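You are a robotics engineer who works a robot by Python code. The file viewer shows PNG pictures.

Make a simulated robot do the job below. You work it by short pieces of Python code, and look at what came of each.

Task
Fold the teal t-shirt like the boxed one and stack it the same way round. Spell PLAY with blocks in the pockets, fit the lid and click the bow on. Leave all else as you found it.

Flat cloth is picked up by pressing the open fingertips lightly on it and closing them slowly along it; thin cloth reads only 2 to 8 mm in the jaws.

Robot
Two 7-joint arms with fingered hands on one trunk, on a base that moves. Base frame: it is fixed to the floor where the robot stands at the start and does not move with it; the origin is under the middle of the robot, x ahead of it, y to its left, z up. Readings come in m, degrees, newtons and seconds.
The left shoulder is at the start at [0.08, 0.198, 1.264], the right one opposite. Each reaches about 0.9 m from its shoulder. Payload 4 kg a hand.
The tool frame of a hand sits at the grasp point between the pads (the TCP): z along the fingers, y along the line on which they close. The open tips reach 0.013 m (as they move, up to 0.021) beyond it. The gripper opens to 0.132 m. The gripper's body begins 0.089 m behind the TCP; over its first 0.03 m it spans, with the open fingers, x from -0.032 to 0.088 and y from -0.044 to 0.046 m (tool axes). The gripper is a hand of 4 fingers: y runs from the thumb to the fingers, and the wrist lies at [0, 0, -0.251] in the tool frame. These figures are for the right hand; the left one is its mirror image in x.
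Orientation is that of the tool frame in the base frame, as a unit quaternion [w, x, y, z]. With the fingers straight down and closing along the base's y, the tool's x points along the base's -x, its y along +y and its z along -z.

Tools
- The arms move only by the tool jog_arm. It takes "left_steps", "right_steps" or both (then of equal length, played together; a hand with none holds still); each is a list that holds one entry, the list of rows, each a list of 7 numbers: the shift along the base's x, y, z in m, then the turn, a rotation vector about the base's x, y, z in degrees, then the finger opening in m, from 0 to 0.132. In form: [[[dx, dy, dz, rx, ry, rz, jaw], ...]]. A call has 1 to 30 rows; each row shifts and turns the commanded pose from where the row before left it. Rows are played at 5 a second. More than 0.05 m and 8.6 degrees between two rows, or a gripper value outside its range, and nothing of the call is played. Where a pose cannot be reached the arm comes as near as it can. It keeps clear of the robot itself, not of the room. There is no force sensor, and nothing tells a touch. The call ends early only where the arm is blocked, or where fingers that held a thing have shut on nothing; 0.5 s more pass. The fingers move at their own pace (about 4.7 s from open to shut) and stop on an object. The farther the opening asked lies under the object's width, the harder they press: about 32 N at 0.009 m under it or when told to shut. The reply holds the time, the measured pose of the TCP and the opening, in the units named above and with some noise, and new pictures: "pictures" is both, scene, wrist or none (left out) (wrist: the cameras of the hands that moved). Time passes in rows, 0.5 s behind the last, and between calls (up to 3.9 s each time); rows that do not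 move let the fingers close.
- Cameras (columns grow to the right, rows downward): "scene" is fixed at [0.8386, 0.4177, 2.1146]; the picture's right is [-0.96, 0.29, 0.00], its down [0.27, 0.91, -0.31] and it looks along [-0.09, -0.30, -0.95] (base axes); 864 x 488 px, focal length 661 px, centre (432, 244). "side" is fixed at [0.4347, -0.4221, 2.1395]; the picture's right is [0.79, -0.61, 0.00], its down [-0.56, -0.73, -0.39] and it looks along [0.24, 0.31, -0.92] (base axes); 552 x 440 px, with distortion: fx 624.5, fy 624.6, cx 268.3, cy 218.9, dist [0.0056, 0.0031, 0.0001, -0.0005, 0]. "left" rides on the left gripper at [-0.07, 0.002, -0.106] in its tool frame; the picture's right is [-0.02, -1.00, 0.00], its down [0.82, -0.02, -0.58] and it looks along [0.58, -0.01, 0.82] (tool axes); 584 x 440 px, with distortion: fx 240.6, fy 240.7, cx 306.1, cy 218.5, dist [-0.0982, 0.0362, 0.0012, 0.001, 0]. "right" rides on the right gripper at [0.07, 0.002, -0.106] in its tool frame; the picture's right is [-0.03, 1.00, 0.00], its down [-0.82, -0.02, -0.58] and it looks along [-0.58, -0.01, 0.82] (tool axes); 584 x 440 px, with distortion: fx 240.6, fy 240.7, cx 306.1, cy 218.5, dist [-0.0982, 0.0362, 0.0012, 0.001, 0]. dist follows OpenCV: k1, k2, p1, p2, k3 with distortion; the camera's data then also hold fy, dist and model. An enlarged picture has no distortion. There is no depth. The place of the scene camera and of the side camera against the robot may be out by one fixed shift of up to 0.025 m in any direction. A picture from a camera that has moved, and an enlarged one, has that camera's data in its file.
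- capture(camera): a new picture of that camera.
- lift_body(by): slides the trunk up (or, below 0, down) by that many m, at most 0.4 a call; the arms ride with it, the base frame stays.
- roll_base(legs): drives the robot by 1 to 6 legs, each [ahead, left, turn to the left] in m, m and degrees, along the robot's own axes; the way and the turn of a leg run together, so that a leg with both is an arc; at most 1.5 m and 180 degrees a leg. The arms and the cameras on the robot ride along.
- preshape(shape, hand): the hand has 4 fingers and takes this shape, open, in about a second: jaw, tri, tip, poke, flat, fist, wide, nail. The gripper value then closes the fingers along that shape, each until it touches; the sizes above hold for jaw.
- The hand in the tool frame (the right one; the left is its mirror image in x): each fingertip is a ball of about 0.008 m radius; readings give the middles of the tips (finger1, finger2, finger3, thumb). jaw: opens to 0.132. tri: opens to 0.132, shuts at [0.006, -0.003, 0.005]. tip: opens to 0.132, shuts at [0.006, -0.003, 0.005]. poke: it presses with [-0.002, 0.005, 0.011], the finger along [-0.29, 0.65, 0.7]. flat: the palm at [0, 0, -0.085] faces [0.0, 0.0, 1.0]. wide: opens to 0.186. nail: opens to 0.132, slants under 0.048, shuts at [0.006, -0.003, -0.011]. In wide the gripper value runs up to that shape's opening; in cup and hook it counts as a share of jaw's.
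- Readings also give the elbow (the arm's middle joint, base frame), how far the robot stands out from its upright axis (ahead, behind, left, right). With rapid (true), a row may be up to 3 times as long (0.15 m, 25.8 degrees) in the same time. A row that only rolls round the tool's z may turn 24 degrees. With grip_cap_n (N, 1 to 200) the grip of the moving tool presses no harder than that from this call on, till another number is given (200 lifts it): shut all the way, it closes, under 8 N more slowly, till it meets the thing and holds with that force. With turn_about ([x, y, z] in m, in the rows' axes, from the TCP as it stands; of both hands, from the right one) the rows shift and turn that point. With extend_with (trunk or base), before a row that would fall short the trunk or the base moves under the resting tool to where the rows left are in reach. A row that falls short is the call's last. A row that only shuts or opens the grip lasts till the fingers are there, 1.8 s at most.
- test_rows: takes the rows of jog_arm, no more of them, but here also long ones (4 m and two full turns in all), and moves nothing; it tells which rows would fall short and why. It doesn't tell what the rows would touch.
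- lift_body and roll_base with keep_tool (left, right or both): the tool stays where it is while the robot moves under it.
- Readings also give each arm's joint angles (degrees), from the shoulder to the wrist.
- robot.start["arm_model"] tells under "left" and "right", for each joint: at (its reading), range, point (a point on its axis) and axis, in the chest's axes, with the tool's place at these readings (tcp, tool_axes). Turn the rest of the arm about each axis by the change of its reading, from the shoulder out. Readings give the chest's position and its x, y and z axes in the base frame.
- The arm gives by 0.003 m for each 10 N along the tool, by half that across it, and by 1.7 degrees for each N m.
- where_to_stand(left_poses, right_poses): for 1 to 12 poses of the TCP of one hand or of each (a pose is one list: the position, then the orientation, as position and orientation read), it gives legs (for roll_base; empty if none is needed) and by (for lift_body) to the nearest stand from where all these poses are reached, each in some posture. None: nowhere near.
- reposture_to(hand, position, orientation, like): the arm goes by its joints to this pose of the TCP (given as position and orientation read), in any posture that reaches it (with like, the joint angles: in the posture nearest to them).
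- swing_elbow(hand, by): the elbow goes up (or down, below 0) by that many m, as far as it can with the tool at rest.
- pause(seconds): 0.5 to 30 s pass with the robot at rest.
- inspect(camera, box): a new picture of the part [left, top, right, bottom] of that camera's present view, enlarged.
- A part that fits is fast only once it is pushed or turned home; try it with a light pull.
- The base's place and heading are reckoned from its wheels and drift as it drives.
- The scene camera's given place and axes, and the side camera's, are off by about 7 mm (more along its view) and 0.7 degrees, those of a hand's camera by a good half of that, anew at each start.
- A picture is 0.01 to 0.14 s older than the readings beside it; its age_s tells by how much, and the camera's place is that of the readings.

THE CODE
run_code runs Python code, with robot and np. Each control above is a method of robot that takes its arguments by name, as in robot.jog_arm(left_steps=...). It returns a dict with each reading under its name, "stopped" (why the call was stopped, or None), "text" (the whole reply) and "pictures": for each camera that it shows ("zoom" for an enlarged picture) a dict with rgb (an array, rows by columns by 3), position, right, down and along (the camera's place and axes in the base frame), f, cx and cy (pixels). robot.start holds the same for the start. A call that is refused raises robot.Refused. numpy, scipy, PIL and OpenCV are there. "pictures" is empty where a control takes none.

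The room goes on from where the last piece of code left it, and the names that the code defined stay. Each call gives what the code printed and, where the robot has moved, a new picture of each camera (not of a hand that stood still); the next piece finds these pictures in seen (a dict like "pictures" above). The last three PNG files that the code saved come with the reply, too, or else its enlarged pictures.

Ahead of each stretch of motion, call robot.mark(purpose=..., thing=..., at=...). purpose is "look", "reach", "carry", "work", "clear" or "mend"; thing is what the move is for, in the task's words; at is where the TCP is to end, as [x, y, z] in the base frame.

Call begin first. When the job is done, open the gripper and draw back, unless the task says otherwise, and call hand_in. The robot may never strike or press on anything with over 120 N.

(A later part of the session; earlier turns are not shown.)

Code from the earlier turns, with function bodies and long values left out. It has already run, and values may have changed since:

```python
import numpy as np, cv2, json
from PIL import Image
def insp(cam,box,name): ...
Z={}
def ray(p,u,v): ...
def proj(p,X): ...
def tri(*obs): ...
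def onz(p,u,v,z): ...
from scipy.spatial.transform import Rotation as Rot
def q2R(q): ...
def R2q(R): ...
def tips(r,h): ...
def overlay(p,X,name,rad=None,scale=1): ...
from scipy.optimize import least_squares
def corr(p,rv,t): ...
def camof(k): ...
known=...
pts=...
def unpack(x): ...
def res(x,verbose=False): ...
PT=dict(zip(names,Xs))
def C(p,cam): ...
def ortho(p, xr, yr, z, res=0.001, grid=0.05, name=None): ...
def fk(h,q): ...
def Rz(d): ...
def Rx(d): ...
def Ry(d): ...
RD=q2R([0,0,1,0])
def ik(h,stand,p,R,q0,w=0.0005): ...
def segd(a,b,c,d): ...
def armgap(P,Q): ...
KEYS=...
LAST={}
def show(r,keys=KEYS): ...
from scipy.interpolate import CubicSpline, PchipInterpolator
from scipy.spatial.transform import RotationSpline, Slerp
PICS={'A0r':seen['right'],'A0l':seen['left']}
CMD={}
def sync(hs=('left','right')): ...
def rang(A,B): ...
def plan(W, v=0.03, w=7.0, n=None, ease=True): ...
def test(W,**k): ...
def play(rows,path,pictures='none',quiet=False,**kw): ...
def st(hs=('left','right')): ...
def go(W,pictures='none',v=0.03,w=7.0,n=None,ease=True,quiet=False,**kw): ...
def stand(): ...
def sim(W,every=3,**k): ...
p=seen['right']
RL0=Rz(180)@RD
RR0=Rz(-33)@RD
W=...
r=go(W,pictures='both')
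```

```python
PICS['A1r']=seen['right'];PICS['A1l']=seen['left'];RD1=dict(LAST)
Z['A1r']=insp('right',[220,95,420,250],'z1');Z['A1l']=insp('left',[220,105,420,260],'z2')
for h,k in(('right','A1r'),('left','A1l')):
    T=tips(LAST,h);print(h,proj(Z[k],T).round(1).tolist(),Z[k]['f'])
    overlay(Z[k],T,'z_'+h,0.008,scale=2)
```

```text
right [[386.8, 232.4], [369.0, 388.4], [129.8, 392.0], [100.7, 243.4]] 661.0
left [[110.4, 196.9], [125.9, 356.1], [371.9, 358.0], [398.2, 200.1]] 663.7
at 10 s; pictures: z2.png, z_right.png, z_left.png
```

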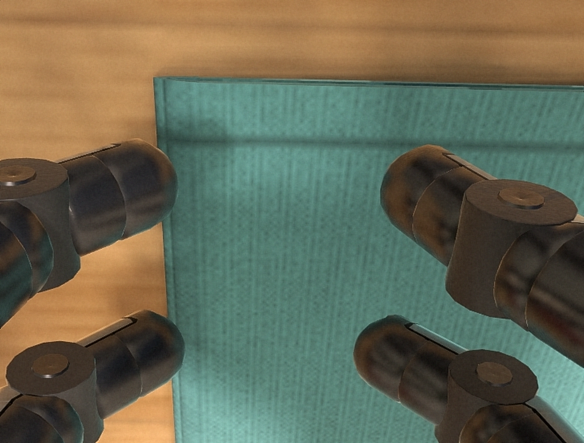

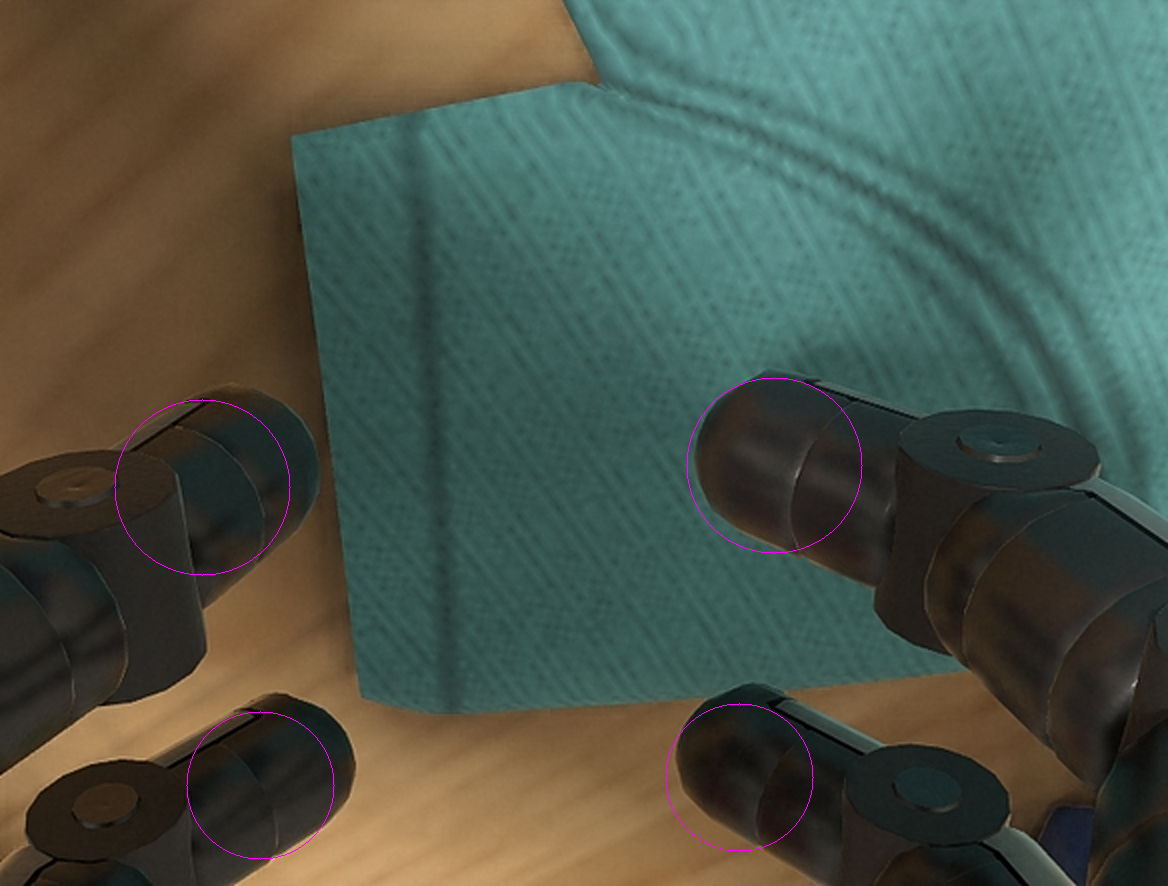

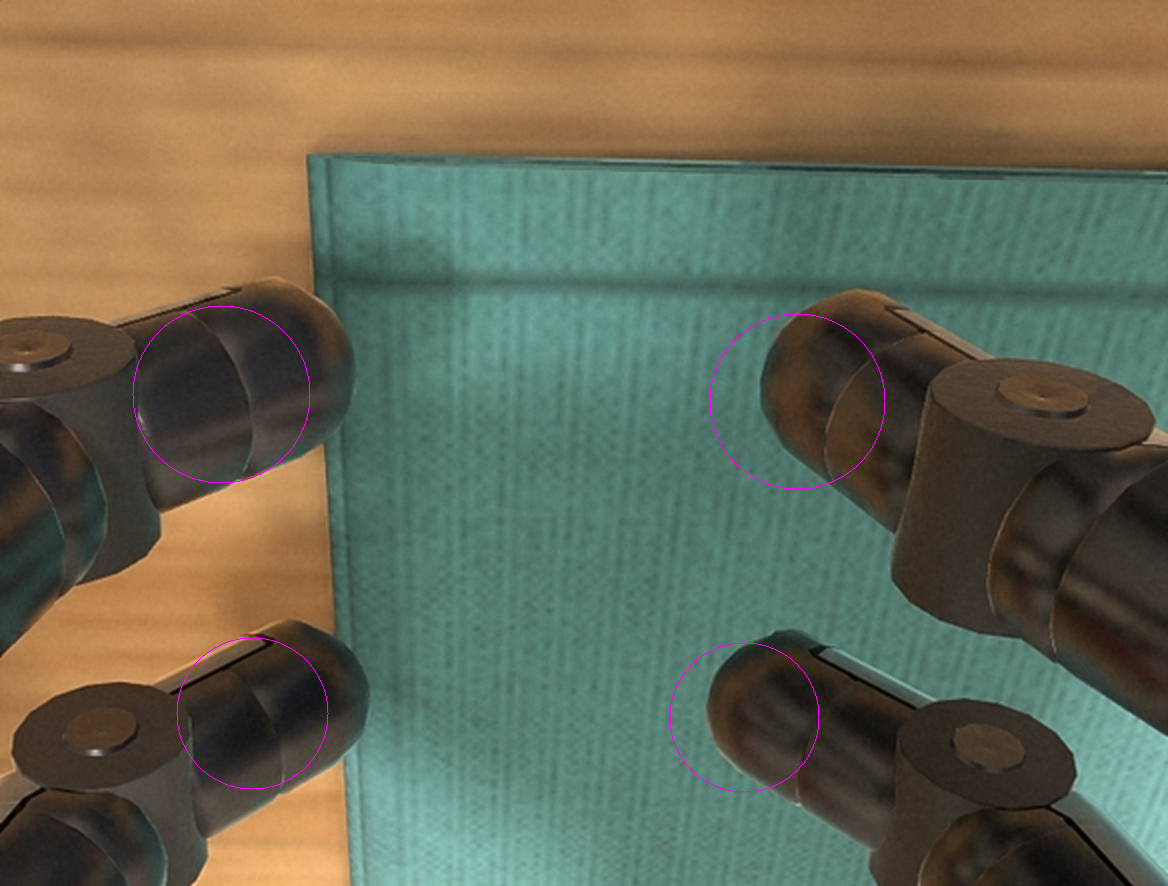

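```python
# general bundle adjustment
def camR(p): return np.array([p['right'],p['down'],p['along']]).T
STANDS={'0':np.zeros(2),'A':np.array([0.3456,0.175])}
PICT={}  # key -> (picture, camera, stand)
for k,p in Z.items():
    if k in('A1r','A1l'): continue
    PICT[k]=(p,camof(k),'0')
PICT['A0r']=(PICS['A0r'],'r','A');PICT['A1r']=(Z['A1r'],'r','A');PICT['A1l']=(Z['A1l'],'l','A')
PICT['A1rf']=(PICS['A1r'],'r','A');PICT['A1lf']=(PICS['A1l'],'l','A')
OBS={n:[g,[(k,u,v,1.5) for k,u,v in o]] for n,(g,o) in pts.items()}
OBS['lNLb'][1]=OBS['lNLb'][1][:1]
def add(n,g,*o):
    OBS.setdefault(n,[g,[]])[1].extend([x if len(x)==4 else (*x,1.5) for x in o])
add('hemL','cl',('sh_sd',47,220),('A0r',468,111,1));add('slLl','cl',('sh_sd',179,104),('A0r',359,225,1));add('slLu','cl',('sh_sd',212,45),('A0r',336,267,1))
add('slRu','cl',('A0r',52,47,1),('A1r',180,348,2));add('slRl','cl',('A0r',128,23,1),('A1r',146,68,2));add('apR','cl',('A0r',158,69,1.5),('A1r',300,43,3))
add('hemR','cl',('A1l',154,77,2));add('slRu','cl',('A1lf',228,322,1.5));add('slRl','cl',('A1lf',245,299,1.5))
add('colR','cl',('A1rf',489,198,1.5));add('A','blk',('A1rf',352,329,1));add('P','blk',('A0r',87,194,1))
add('tNL','tab',('A0r',548,168,1),('full_sd',61,86,1))
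TR1,TL1=tips(RD1,'right'),tips(RD1,'left')
KNOWN=[(k,u,v,P,'0',7) for k,u,v,P in known]
KNOWN+=[('A1r',116.5,234,TR1[3],'A',4),('A1r',391,226,TR1[0],'A',4),('A1r',141,382.5,TR1[2],'A',4),('A1r',375,378,TR1[1],'A',4),
('A1l',133.4,183,TL1[0],'A',4),('A1l',424,188,TL1[3],'A',4),('A1l',146.5,347.5,TL1[1],'A',4),('A1l',391,352,TL1[2],'A',4)]
ZPRI={}
def s2w(s,e,X):  # told -> true
    c=np.r_[STANDS[s],0];return (np.array(X)-c)@Rz(np.degrees(e[2])).T+c+[e[0],e[1],0]
def fixcam(p,cam,s,B):
    q=dict(p);R=camR(p);pos=np.array(p['position'],float)
    if cam in('sc','sd'):
        R=Rot.from_rotvec(B[cam][:3]).as_matrix()@R;pos=pos+B[cam][3:]+B['com']
    else:
        pos=pos+R@B[cam][3:];R=R@Rot.from_rotvec(B[cam][:3]).as_matrix()
        if s is not None and s!='0':
            pos=s2w(s,B[s],pos);R=Rz(np.degrees(B[s][2]))@R
    q['position']=pos;q['right'],q['down'],q['along']=R.T
    return q
def fproj(p,X):
    c=(X-p['position'])@camR(p);x=c[0]/c[2];y=c[1]/c[2];d=p.get('dist')
    if d is not None:
        r2=x*x+y*y;k=1+d[0]*r2+d[1]*r2*r2
        x,y=x*k+2*d[2]*x*y+d[3]*(r2+2*x*x),y*k+d[2]*(r2+2*y*y)+2*d[3]*x*y
    return np.array([x*p['f']+p['cx'],y*p.get('fy',p['f'])+p['cy']])
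BA={};PT2={};ZG={}
def bundle(verbose=True):
    ss=[s for s in STANDS if s!='0'];nm=list(OBS);gs=sorted(set(OBS[n][0] for n in nm if OBS[n][0]))
    def unp(x):
        B={'sc':x[0:6],'sd':x[6:12],'r':x[12:18],'l':x[18:24],'com':x[24:27]};i=27
        for s in ss: B[s]=x[i:i+3];i+=3
        z=dict(zip(gs,x[i:i+len(gs)]));i+=len(gs)
        return B,z,x[i:].reshape(-1,3)
    used=set([o[0] for n in nm for o in OBS[n][1]]+[o[0] for o in KNOWN])
    def f(x,vb=False):
        B,z,X=unp(x);CC={k:fixcam(*PICT[k],B) for k in used};r=[]
        for k,u,v,P,s,sg in KNOWN:
            e=fproj(CC[k],P if s=='0' else s2w(s,B[s],P))-[u,v];r+=list(e/sg)
            if vb and np.abs(e/sg).max()>1.5: print('known',k,u,v,e.round(1))
        for n,P in zip(nm,X):
            for k,u,v,sg in OBS[n][1]:
                e=fproj(CC[k],P)-[u,v];r+=list(e/sg)
                if vb and np.abs(e/sg).max()>1.5: print(n,k,e.round(1))
            if OBS[n][0]: r.append((P[2]-z[OBS[n][0]])/0.001)
        for c in('sc','sd'): r+=list(B[c][:3]/0.008)+list(B[c][3:]/0.006)
        for c in('r','l'): r+=list(B[c][:3]/0.005)+list(B[c][3:]/0.003)
        r+=list(B['com']/0.015)
        for s in ss: r+=list(B[s]/[0.01,0.01,0.02])
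        r.append((z['cl']-z['tab']-0.004)/0.002)
        for g,(m,sg) in ZPRI.items(): r.append((z[g]-m)/sg)
        return np.array(r)
    X0=[]
    for n in nm:
        if n in PT2: X0.append(PT2[n])
        elif n in PT: X0.append(PT[n])
        elif len(OBS[n][1])>1: X0.append(tri(*[(PICT[k][0],u,v) for k,u,v,_ in OBS[n][1]])[0])
        else: k,u,v,_=OBS[n][1][0];X0.append(onz(PICT[k][0],u,v,ZG.get(OBS[n][0],0.8)))
    X0=np.array(X0)
    x0=np.r_[np.concatenate([BA.get(c,np.zeros(6)) for c in('sc','sd','r','l')]),BA.get('com',np.zeros(3)),np.concatenate([BA.get(s,np.zeros(3)) for s in ss]),[np.mean([X0[i][2] for i,n in enumerate(nm) if OBS[n][0]==g]) for g in gs],X0.ravel()]
    s=least_squares(f,x0,loss='soft_l1',f_scale=2,x_scale=0.01,max_nfev=25)
    f(s.x,verbose);B,z,X=unp(s.x);BA.update(B);ZG.update(z);PT2.update(dict(zip(nm,X)))
    print({k:(v*1000).round(1).tolist() for k,v in B.items()});print({k:round(float(v),4) for k,v in z.items()})
def w2s(s,X):
    e=BA[s];c=np.r_[STANDS[s],0];return (np.array(X)-c-[e[0],e[1],0])@Rz(np.degrees(e[2]))+c
bundle()
for n in['hemR','hemL','slRl','slRu','slLl','slLu','apR','colR','bNL','tNL']: print(n,PT2[n],w2s('A',PT2[n]))
```

```text
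bNR box_sd [ 2.3 -1.5]
apR sh_sc [-2.7  1.8]
slRl A1lf [ 4.8 -2.2]
slRu A1lf [-5.4  5.8]
colR A1rf [5.8 1.5]
pkAt rack_sc [2.4 1.6]
pkAt rack_sd [3.6 0.6]
slLu sh_sd [ 3.1 -0.7]
slLu A0r [ 2.  -0.9]
tNL full_sd [-0.9 -1.7]
{'sc': [3.9, 10.5, 5.0, -3.0, -2.5, -11.0], 'sd': [8.2, 0.4, 1.9, 1.8, 1.8, 9.4], 'r': [1.9, -0.3, 0.9, -1.8, 2.4, -7.2], 'l': [-3.2, -2.1, -0.6, -3.8, 1.5, 0.6], 'com': [-7.3, -4.3, -4.6], 'A': [-3.5, 2.7, 10.0]}
{'blk': 0.8372, 'box': 0.9182, 'cl': 0.8006, 'lid': 0.8195, 'pk': 0.872, 'tab': 0.7969}
hemR [0.6361 0.2577 0.8008] [0.6404 0.2521 0.8008]
hemL [0.6337 0.5286 0.801 ] [0.6407 0.523  0.801 ]
slRl [0.825  0.2225 0.8015] [0.8289 0.215  0.8015]
slRu [0.8984 0.1765 0.7999] [0.9018 0.1682 0.7999]
slLl [0.8231 0.5674 0.8006] [0.8304 0.5599 0.8006]
slLu [0.8997 0.6099 0.8008] [0.9074 0.6016 0.8008]
apR [0.8412 0.258  0.8008] [0.8454 0.2503 0.8008]
colR [0.9928 0.3486 0.7992] [0.9979 0.3395 0.7992]
bNL [0.6218 0.096  0.9185] [0.6244 0.0905 0.9185]
tNL [0.5834 0.6749 0.7971] [0.5918 0.6698 0.7971]
at 10 s; pictures: none, as the robot has not moved
```

```python
def tipz(h): return np.round(tips(LAST,h)[:,2]-0.008,4)
r=go({'left':[([0.666,0.282,0.818],None,None)],'right':[([0.885,0.215,0.818],None,None)]},v=0.02)
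print(tipz('left'),tipz('right'))
for z in (0.814,0.811):
    r=go({'left':[([0.666,0.282,z],None,None)],'right':[([0.885,0.215,z],None,None)]},n=1)
    print(tipz('left'),tipz('right'),LAST['left_fingertips'],LAST['right_fingertips'])
```

```text
t 11.2 left [0.6645 0.2807 0.8189] err mm [-1.5 -1.3  0.9] deg 0.4 w 0.0367 q [-57.9, -5.7, 40.4, 70.8, 130.5, 134.0, 52.4] elb [0.367, 0.345, 1.024]
t 11.2 right [0.8838 0.2134 0.8183] err mm [-1.2 -1.6  0.3] deg 0.2 w 0.0357 q [25.9, -26.1, 61.7, 66.5, 134.5, 127.5, 97.4] elb [0.594, 0.11, 1.042]
[0.8065 0.8064 0.8058 0.8062] [0.8044 0.8038 0.8039 0.8058]
t 11.7 left [0.6648 0.2811 0.8158] err mm [-1.2 -0.9  1.8] deg 0.4 w 0.0367 q [-57.8, -5.5, 39.8, 70.8, 131.1, 133.0, 52.9] elb [0.367, 0.345, 1.023]
t 11.7 right [0.884  0.2138 0.8162] err mm [-1.  -1.2  2.2] deg 0.3 w 0.036 q [25.8, -25.9, 61.1, 66.6, 134.8, 126.9, 97.8] elb [0.594, 0.11, 1.041]
[0.8033 0.8034 0.8028 0.803 ] [0.8038 0.8031 0.8035 0.8036] [[-0.0182, 0.0257, 0.0046], [0.018, 0.0259, 0.0044], [0.0176, -0.0263, 0.0049], [-0.0188, -0.0263, 0.0048]] [[0.0179, 0.0265, 0.0044], [-0.0179, 0.0253, 0.0052], [-0.0185, -0.0262, 0.0047], [0.0181, -0.0259, 0.0045]]
t 12.4 left [0.665  0.2809 0.8152] err mm [-1.  -1.1  4.2] deg 0.3 w 0.0367 q [-57.9, -5.2, 39.4, 70.7, 131.2, 132.6, 53.3] elb [0.368, 0.345, 1.023]
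t 12.4 right [0.8838 0.2137 0.8159] err mm [-1.2 -1.3  4.9] deg 0.5 w 0.036 q [25.9, -25.7, 60.8, 66.5, 135.0, 126.6, 98.0] elb [0.594, 0.11, 1.041]
[0.8025 0.8027 0.8024 0.8025] [0.8034 0.8029 0.8033 0.8032] [[-0.0182, 0.0257, 0.0046], [0.018, 0.0259, 0.0044], [0.0176, -0.0263, 0.0049], [-0.0188, -0.0263, 0.0048]] [[0.0179, 0.0265, 0.0044], [-0.0179, 0.0253, 0.0052], [-0.0185, -0.0262, 0.0047], [0.0181, -0.0259, 0.0045]]
at 12 s; pictures: scene, right, left, side
```

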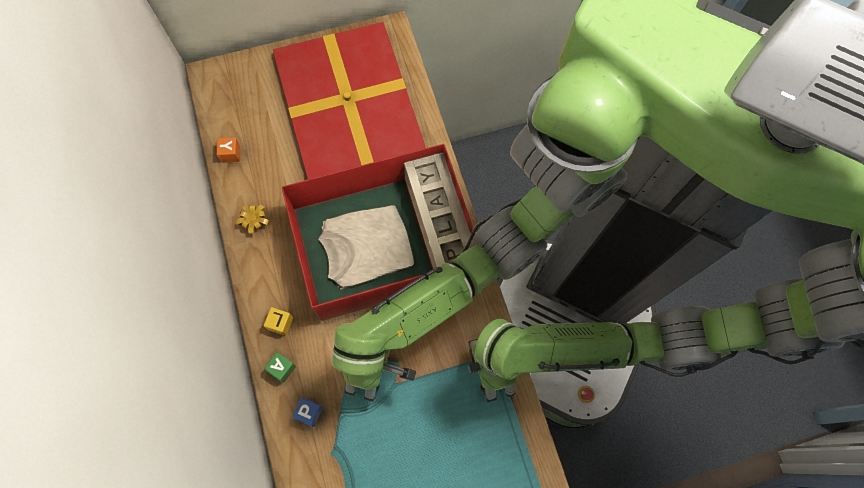

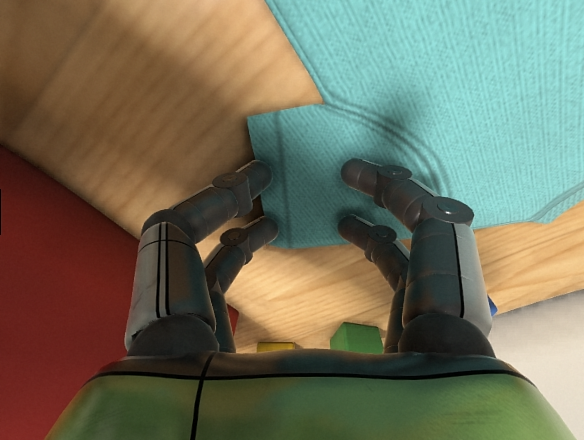

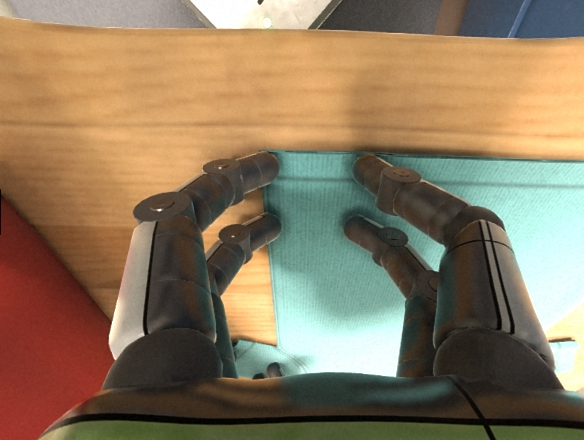

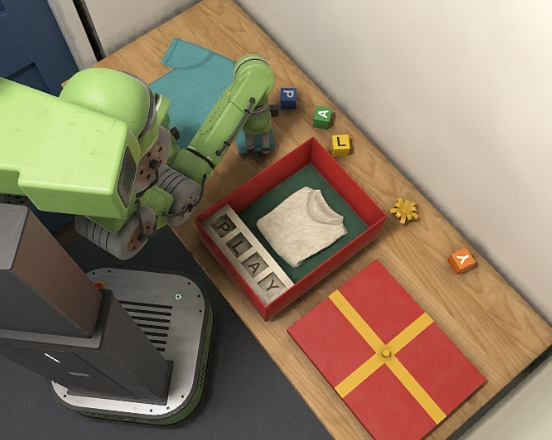

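```python
def jaws(hs,seq,dz=None,pictures='none',**kw):
    rows={};path={}
    for h in hs:
        d=np.zeros((len(seq),3))
        if dz is not None: d[:len(dz),2]=dz
        rows[h]=[[*d[i].tolist(),0,0,0,float(j)] for i,j in enumerate(seq)]
        path[h]=(CMD[h][0]+np.vstack([np.zeros(3),np.cumsum(d,0)]),[CMD[h][1]]*(len(seq)+1),[CMD[h][2]]+list(seq))
    return play(rows,path,pictures,**kw)
robot.mark(purpose='work',thing='teal t-shirt',at=[0.885,0.215,0.813])
r=jaws(('left','right'),[0.036,0.032,0.028,0.024,0.020,0.016,0.012,0.0],dz=[0.002])
print(LAST['left_fingertips'],LAST['right_fingertips'])
a=insp('right',[200,90,420,260],'z1');b=insp('left',[200,90,420,260],'z2')
```

```text
t 15.7 left [0.665  0.2805 0.8141] err mm [-1.  -1.5  1.1] deg 0.4 w 0.0109 q [-57.9, -5.3, 39.4, 70.8, 131.3, 132.7, 53.2] elb [0.367, 0.345, 1.023]
t 15.7 right [0.8839 0.2134 0.8143] err mm [-1.1 -1.6  1.3] deg 0.3 w 0.0115 q [25.9, -25.8, 60.8, 66.6, 135.0, 126.6, 98.0] elb [0.593, 0.11, 1.041]
[[-0.0179, 0.0068, 0.0018], [0.018, 0.0074, 0.0033], [0.0176, -0.0079, 0.0032], [-0.0188, -0.0085, 0.0033]] [[0.0176, 0.0064, 0.0023], [-0.0186, 0.0078, 0.0018], [-0.0184, -0.007, 0.0014], [0.0181, -0.0086, 0.0027]]
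at 16 s; pictures: scene, right, left, side, z1.png, z2.png
```

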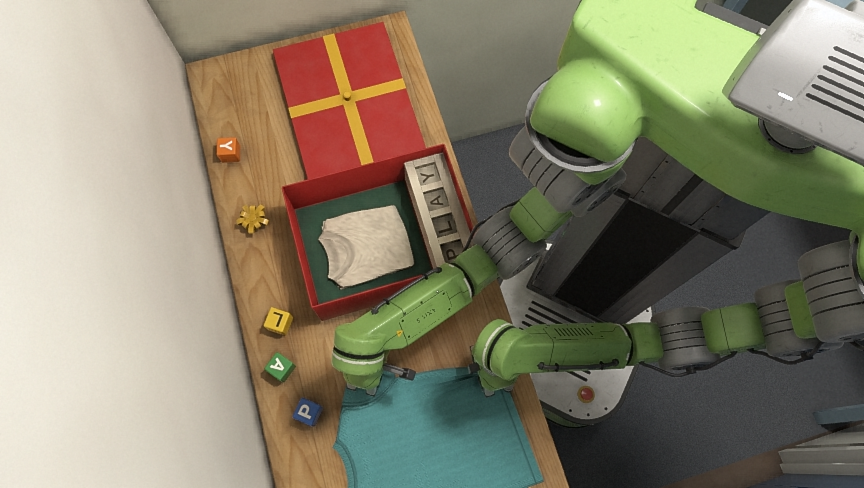

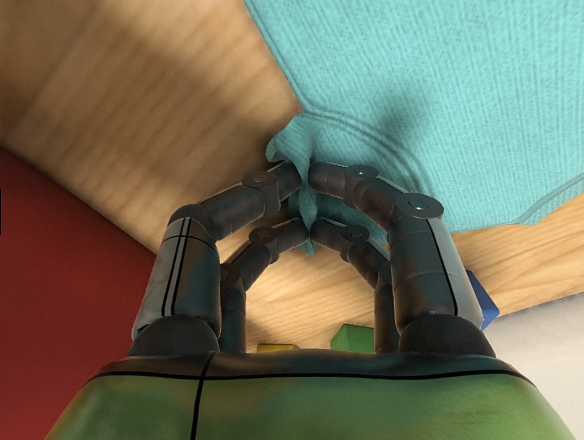

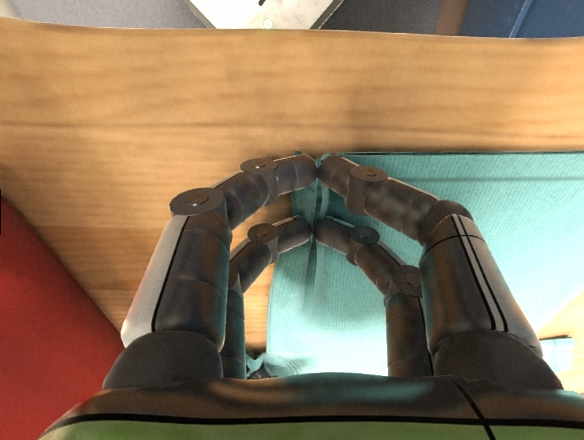

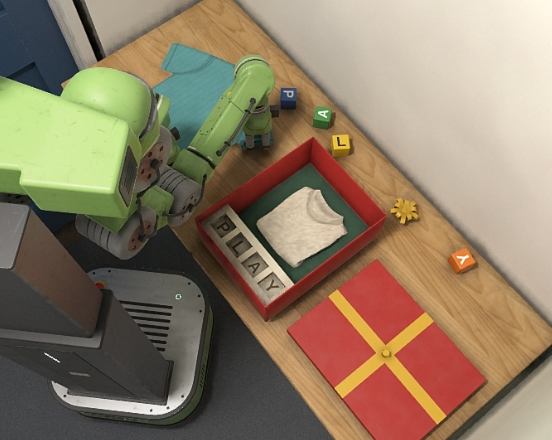

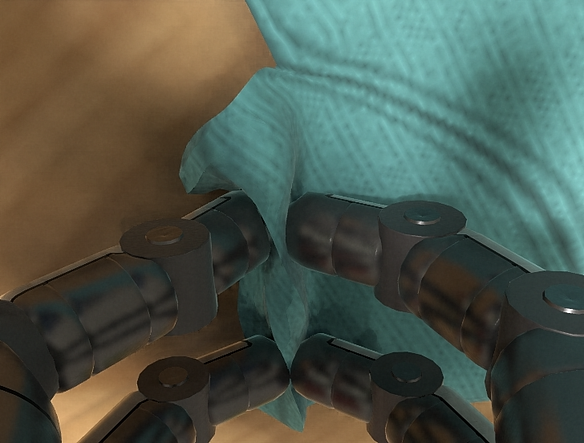

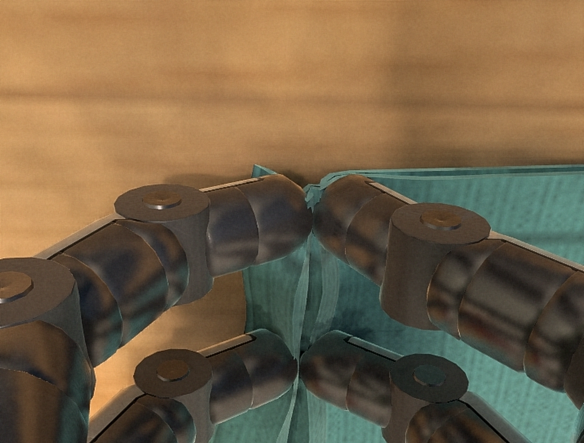

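```python
ZPRI['tab']=(0.8005,0.0015)
bundle(False)
CUR='A'
def FC(p,cam):  # camera corrected, in the told frame of the current stand
    if cam in('r','l'): return fixcam(p,cam,None,BA)
    q=fixcam(p,cam,None,BA);e=BA[CUR];R=Rz(np.degrees(e[2])).T
    q['position']=w2s(CUR,q['position'])
    for k in('right','down','along'): q[k]=R@q[k]
    return q
def cap(cam): 
    r=robot.capture(camera=cam);return r['pictures'][cam]
def zoom(cam,box): return robot.inspect(camera=cam,box=box)['pictures']['zoom']
def shirtviews(z=0.805,xr=(0.56,1.06),yr=(0.12,0.66),res=0.0009):
    a=ortho(FC(zoom('scene',[290,335,570,488]),'sc'),xr,yr,z,res);b=ortho(FC(zoom('side',[90,20,310,200]),'sd'),xr,yr,z,res)
    c=ortho(FC(cap('left'),'l'),xr,yr,z,res);d=ortho(FC(cap('right'),'r'),xr,yr,z,res)
    Image.fromarray(np.vstack([np.hstack([a,b]),np.hstack([c,d])])).save('o.png')
shirtviews()
```

```text
{'sc': [3.6, 10.5, 4.3, -3.0, -3.0, -11.1], 'sd': [8.5, 0.2, 1.4, 1.7, 2.3, 9.1], 'r': [0.5, -0.5, 0.9, -1.7, 2.3, -7.9], 'l': [-4.2, -2.1, -0.9, -3.8, 1.4, 0.6], 'com': [-7.9, -4.5, -5.6], 'A': [-3.8, 2.0, 9.6]}
{'blk': 0.8384, 'box': 0.9191, 'cl': 0.8018, 'lid': 0.8209, 'pk': 0.873, 'tab': 0.7988}
at 16 s; pictures: o.png
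```

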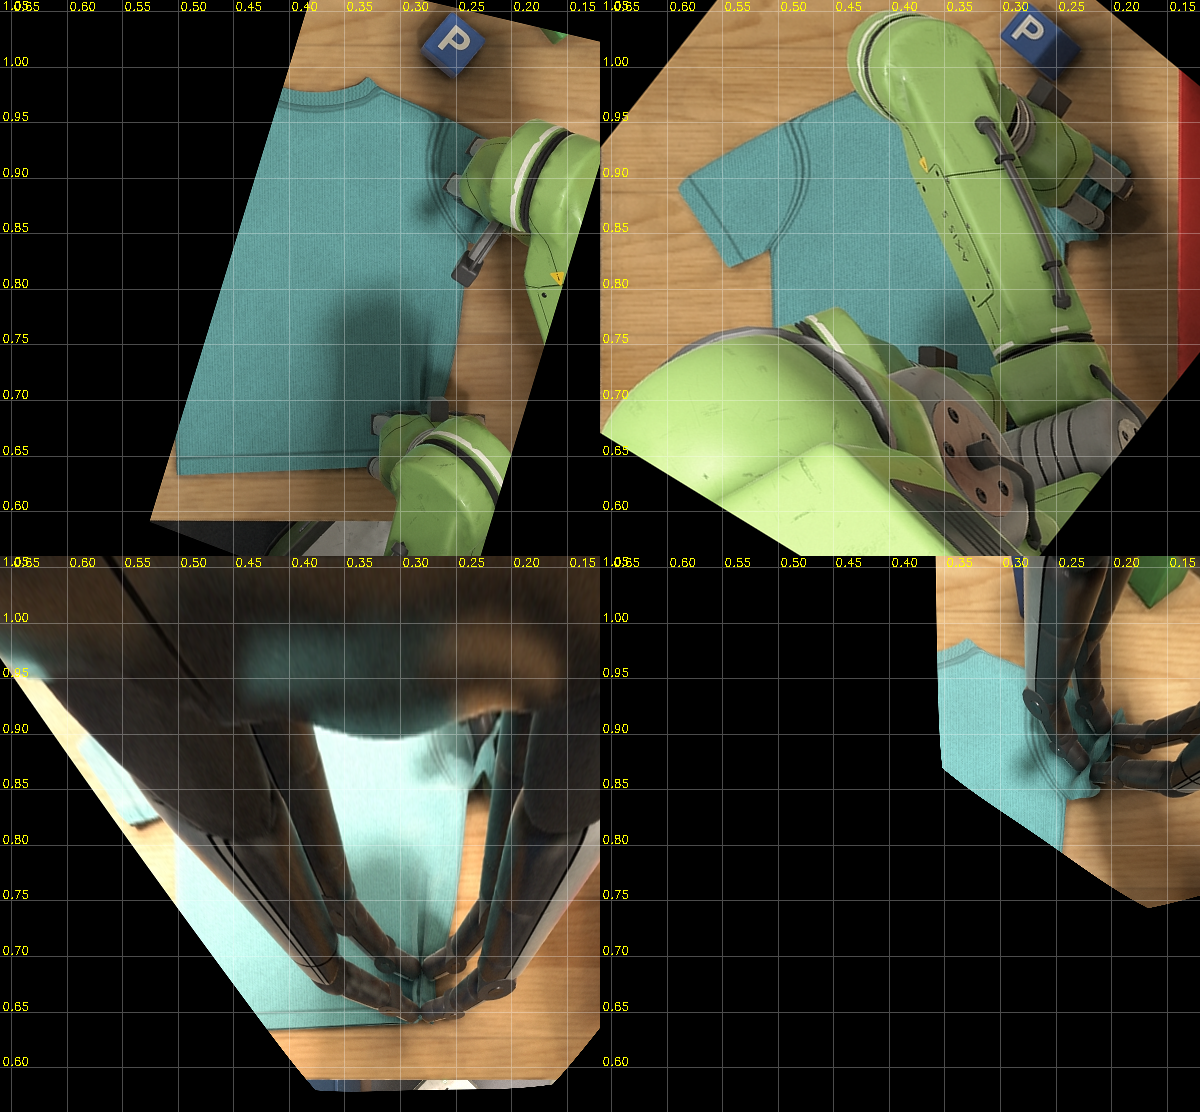

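```python
robot.mark(purpose='work',thing='teal t-shirt',at=[0.88,0.387,0.828])
W={'left':[([0.666,0.287,0.826],Rx(-8)@RL0,0),([0.666,0.299,0.833],Rx(-20)@RL0,0),([0.666,0.310,0.833],Rx(-32)@RL0,0),([0.665,0.317,0.830],Rx(-40)@RL0,0)],
'right':[([0.885,0.238,0.852],Rx(-5)@Rz(-25)@RD,0),([0.883,0.298,0.874],Rx(-12)@Rz(0)@RD,0),([0.881,0.355,0.856],Rx(-19)@Rz(25)@RD,0),([0.880,0.386,0.830],Rx(-25)@Rz(34)@RD,0)]}
sim(W,v=0.018)
r=go(W,v=0.018)
a=insp('right',[150,50,470,290],'z1');b=insp('left',[150,50,470,290],'z2');c=insp('scene',[310,350,554,488],'z3')
```

```text
0 l [-57.  -5.  39.  71. 132. 132.  54.] e0.000/0.0 elb[0.37 0.35 1.02] r [ 25. -25.  60.  66. 135. 126.  98.] e0.000/0.0 elb[0.6  0.11 1.04] gap 0.033
3 l [-53.  -7.  40.  73. 137. 134.  50.] e0.000/0.0 elb[0.37 0.35 1.02] r [ 20. -25.  68.  61. 127. 134.  91.] e0.000/0.0 elb[0.61 0.12 1.06] gap 0.045
6 l [-47.  -7.  40.  74. 146. 134.  46.] e0.000/0.0 elb[0.36 0.37 1.02] r [ 12. -19.  74.  49. 119. 139.  78.] e0.000/0.0 elb[0.63 0.15 1.08] gap 0.056
9 l [-40.  -6.  38.  73. 155. 134.  42.] e0.000/0.0 elb[0.36 0.38 1.02] r [  5.  -9.  73.  36. 115. 140.  66.] e0.000/0.0 elb[0.65 0.18 1.1 ] gap 0.061
12 l [-34.  -3.  32.  73. 163. 136.  37.] e0.000/0.0 elb[0.37 0.39 1.01] r [ -1.   4.  63.  25. 115. 136.  56.] e0.000/0.0 elb[0.67 0.22 1.11] gap 0.063
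15 l [-30.  20. -12.  96. 163. 145.  30.] e0.003/1.4 elb[0.37 0.4  0.99] r [ -5.  18.  48.  19. 115. 132.  56.] e0.000/0.0 elb[0.69 0.26 1.12] gap 0.059
t 19.8 left [0.6632 0.3146 0.8337] err mm [-1.8 -2.4  3.7] deg 1.5 w 0.0109 q [-31.4, 7.8, 10.0, 85.9, 164.9, 141.2, 32.8] elb [0.366, 0.395, 0.994]
t 19.8 right [0.878  0.3847 0.831 ] err mm [-2.  -1.3  1. ] deg 0.3 w 0.0112 q [-4.4, 15.9, 51.4, 19.0, 114.9, 132.8, 55.6] elb [0.682, 0.257, 1.116]
at 20 s; pictures: scene, right, left, side, z1.png, z2.png, z3.png
```

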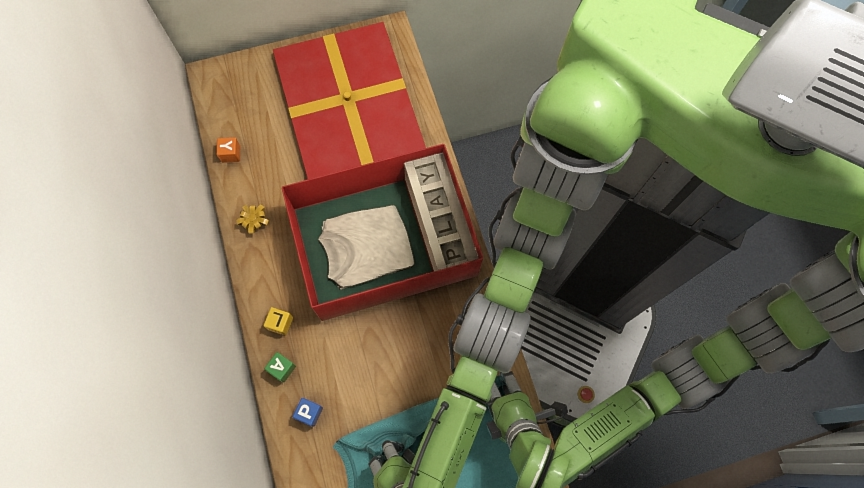

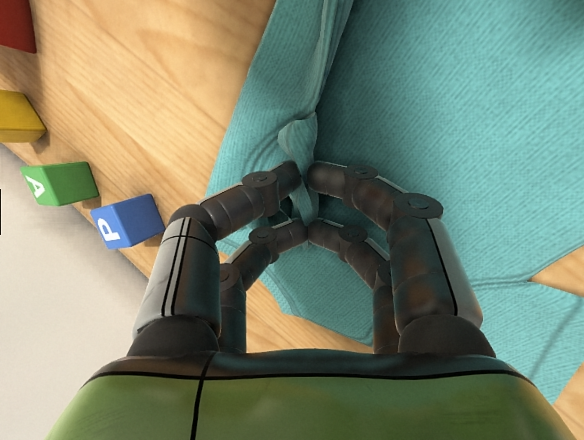

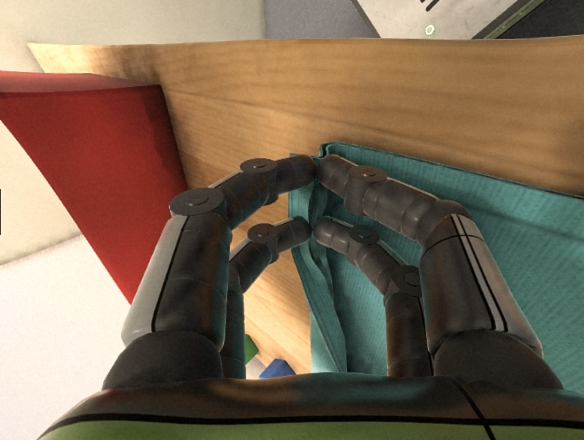

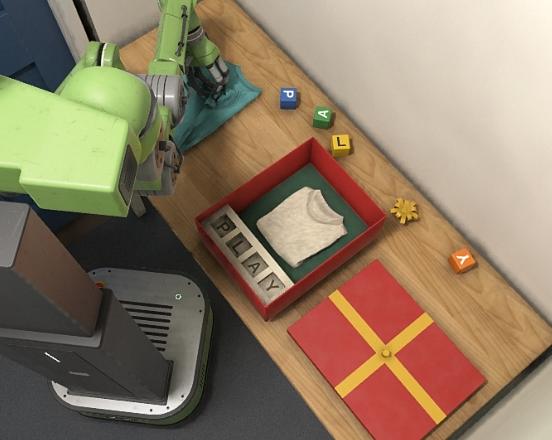

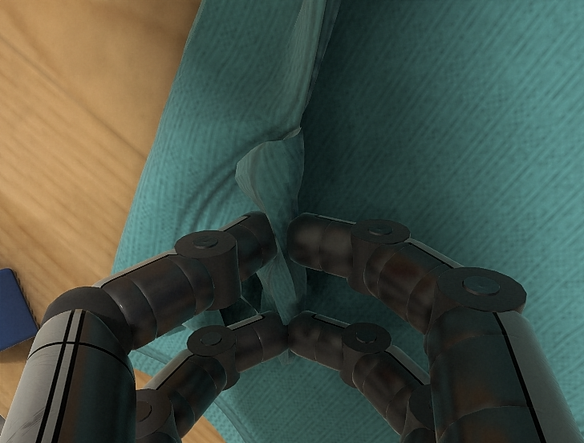

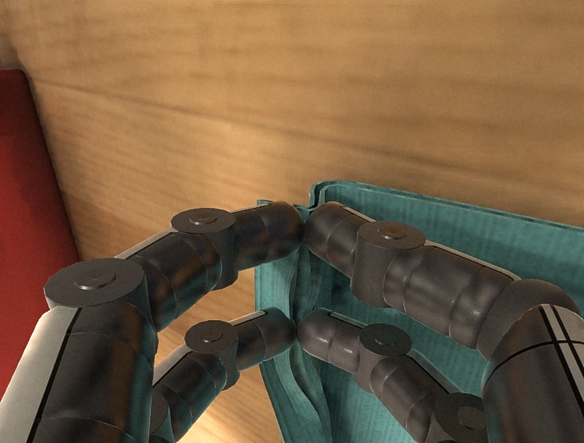

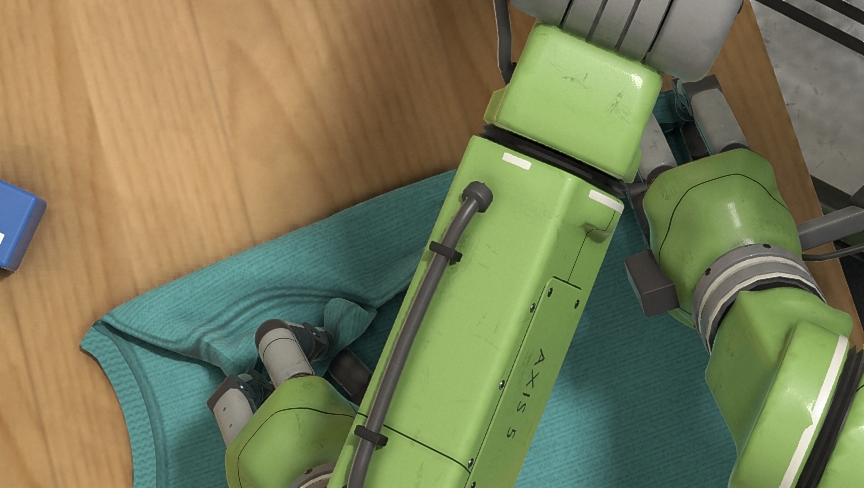

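```python
shirtviews()
```

```text
at 20 s; pictures: o.png
```

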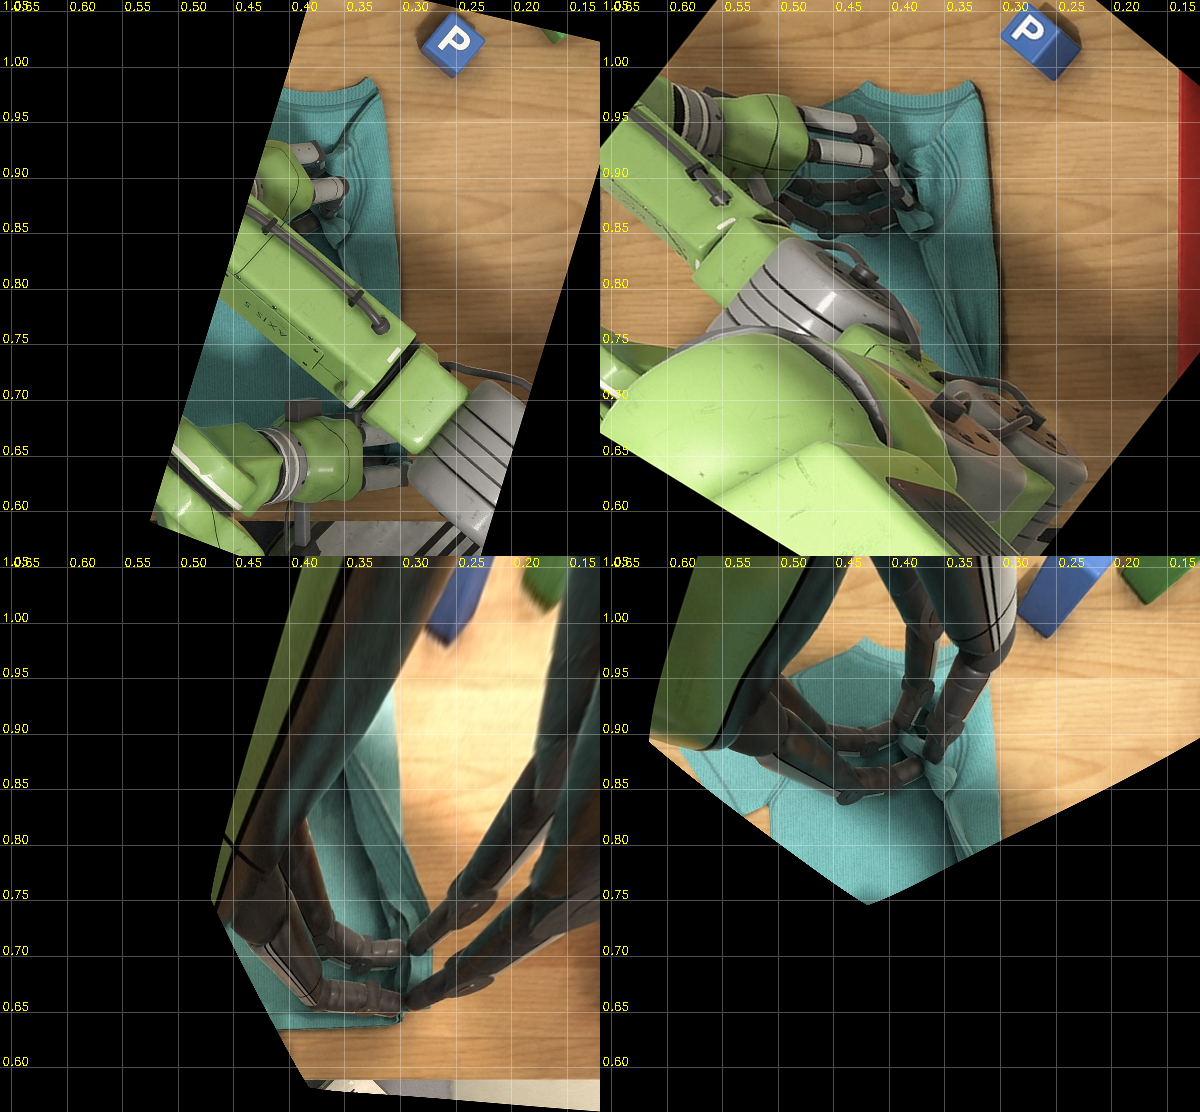

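```python
W={'left':[([0.665,0.320,0.830],Rx(-36)@RL0,0.012),([0.665,0.326,0.832],Rx(-32)@RL0,0.026)],
'right':[([0.881,0.384,0.828],Rx(-22)@Rz(26)@RD,0.012),([0.881,0.386,0.834],Rx(-20)@Rz(22)@RD,0.03)]}
r=go(W,n=5,ease=False)
a=insp('right',[150,50,470,290],'z1');b=insp('left',[150,50,470,290],'z2');c=insp('scene',[310,350,554,488],'z3')
```

```text
t 21.6 left [0.6631 0.3239 0.8353] err mm [-1.9 -2.1  3.3] deg 1.2 w 0.0273 q [-33.9, 6.3, 12.9, 89.1, 154.3, 145.8, 31.5] elb [0.367, 0.39, 0.99]
t 21.6 right [0.8796 0.3844 0.8352] err mm [-1.4 -1.6  1.2] deg 0.2 w 0.0304 q [-2.9, 10.3, 55.1, 26.1, 115.9, 134.9, 64.2] elb [0.675, 0.24, 1.1011]
at 22 s; pictures: scene, right, left, side, z1.png, z2.png, z3.png
```

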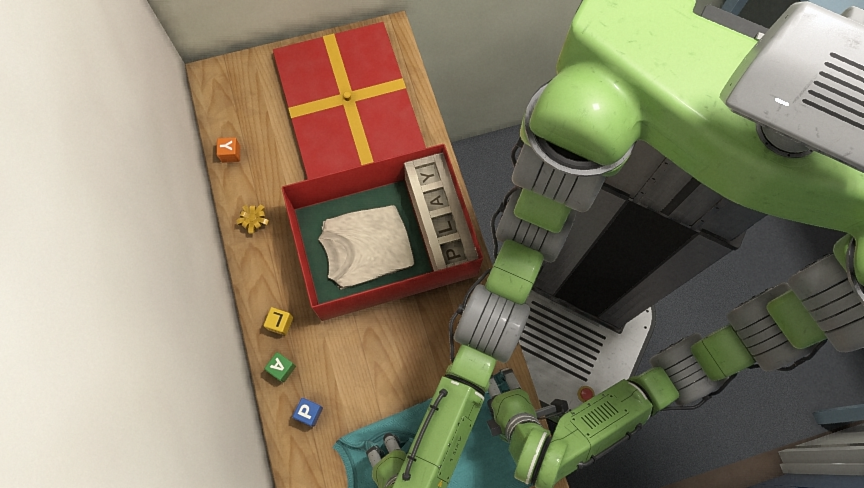

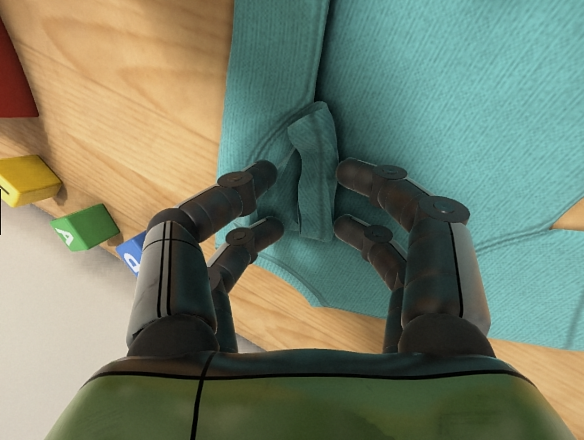

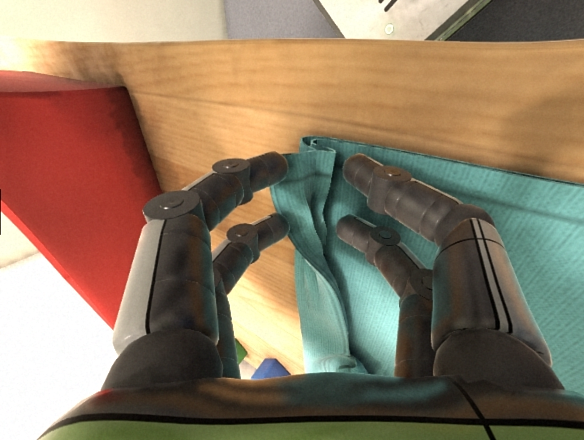

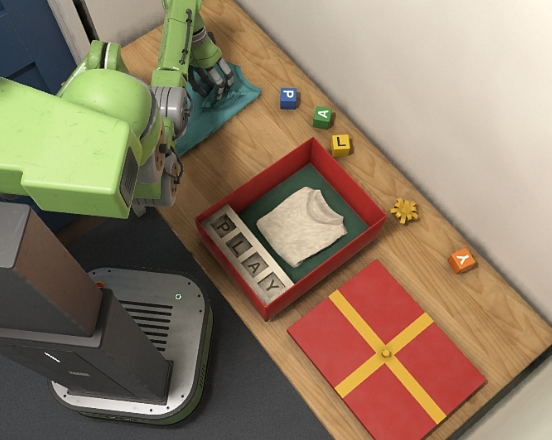

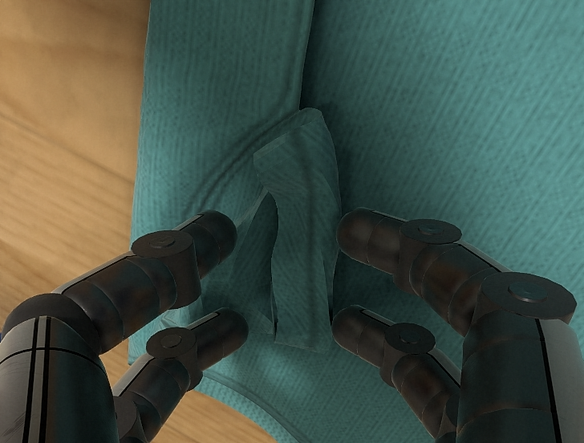

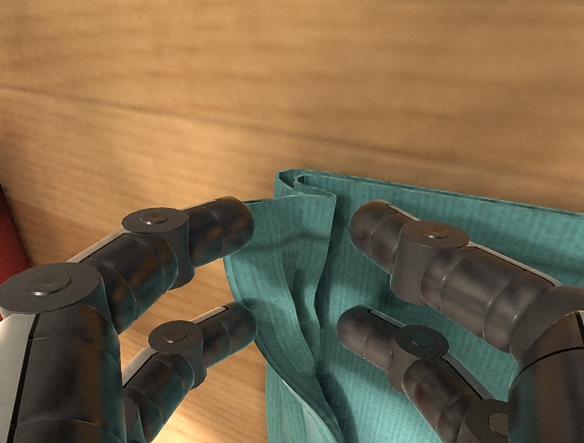

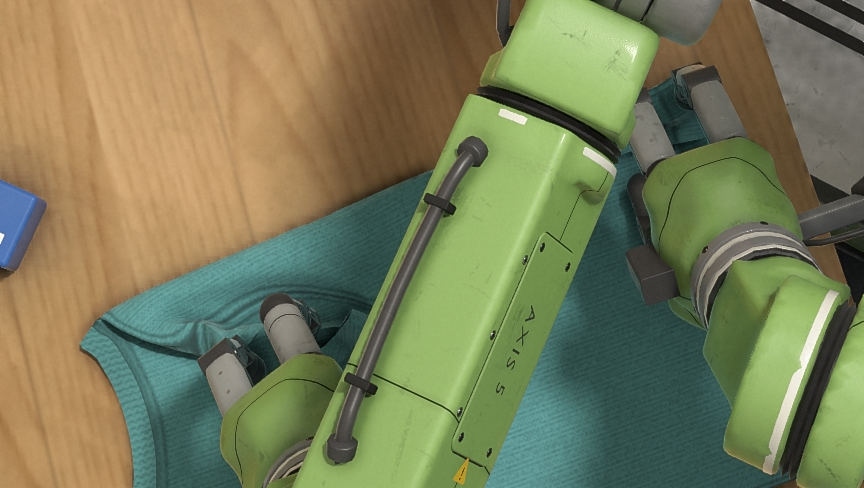

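```python
W={'left':[([0.665,0.322,0.838],Rx(-20)@RL0,0.048),([0.665,0.312,0.836],Rx(-4)@RL0,0.066)],
'right':[([0.881,0.388,0.840],Rx(-12)@Rz(18)@RD,0.048),([0.881,0.390,0.840],Rx(-4)@Rz(14)@RD,0.066)]}
r=go(W,n=6,ease=False)
a=insp('right',[150,50,470,290],'z1');b=insp('left',[150,50,470,290],'z2')
```

```text
t 23.4 left [0.6637 0.3095 0.8395] err mm [-1.3 -2.5  3.5] deg 1.3 w 0.0651 q [-52.4, 3.0, 21.5, 90.0, 119.7, 151.7, 34.5] elb [0.372, 0.355, 0.998]
t 23.4 right [0.8797 0.3886 0.8411] err mm [-1.3 -1.4  1.1] deg 0.3 w 0.0651 q [2.6, -2.9, 58.8, 44.9, 130.3, 129.8, 71.5] elb [0.654, 0.195, 1.071]
at 23 s; pictures: scene, right, left, side, z1.png, z2.png
```

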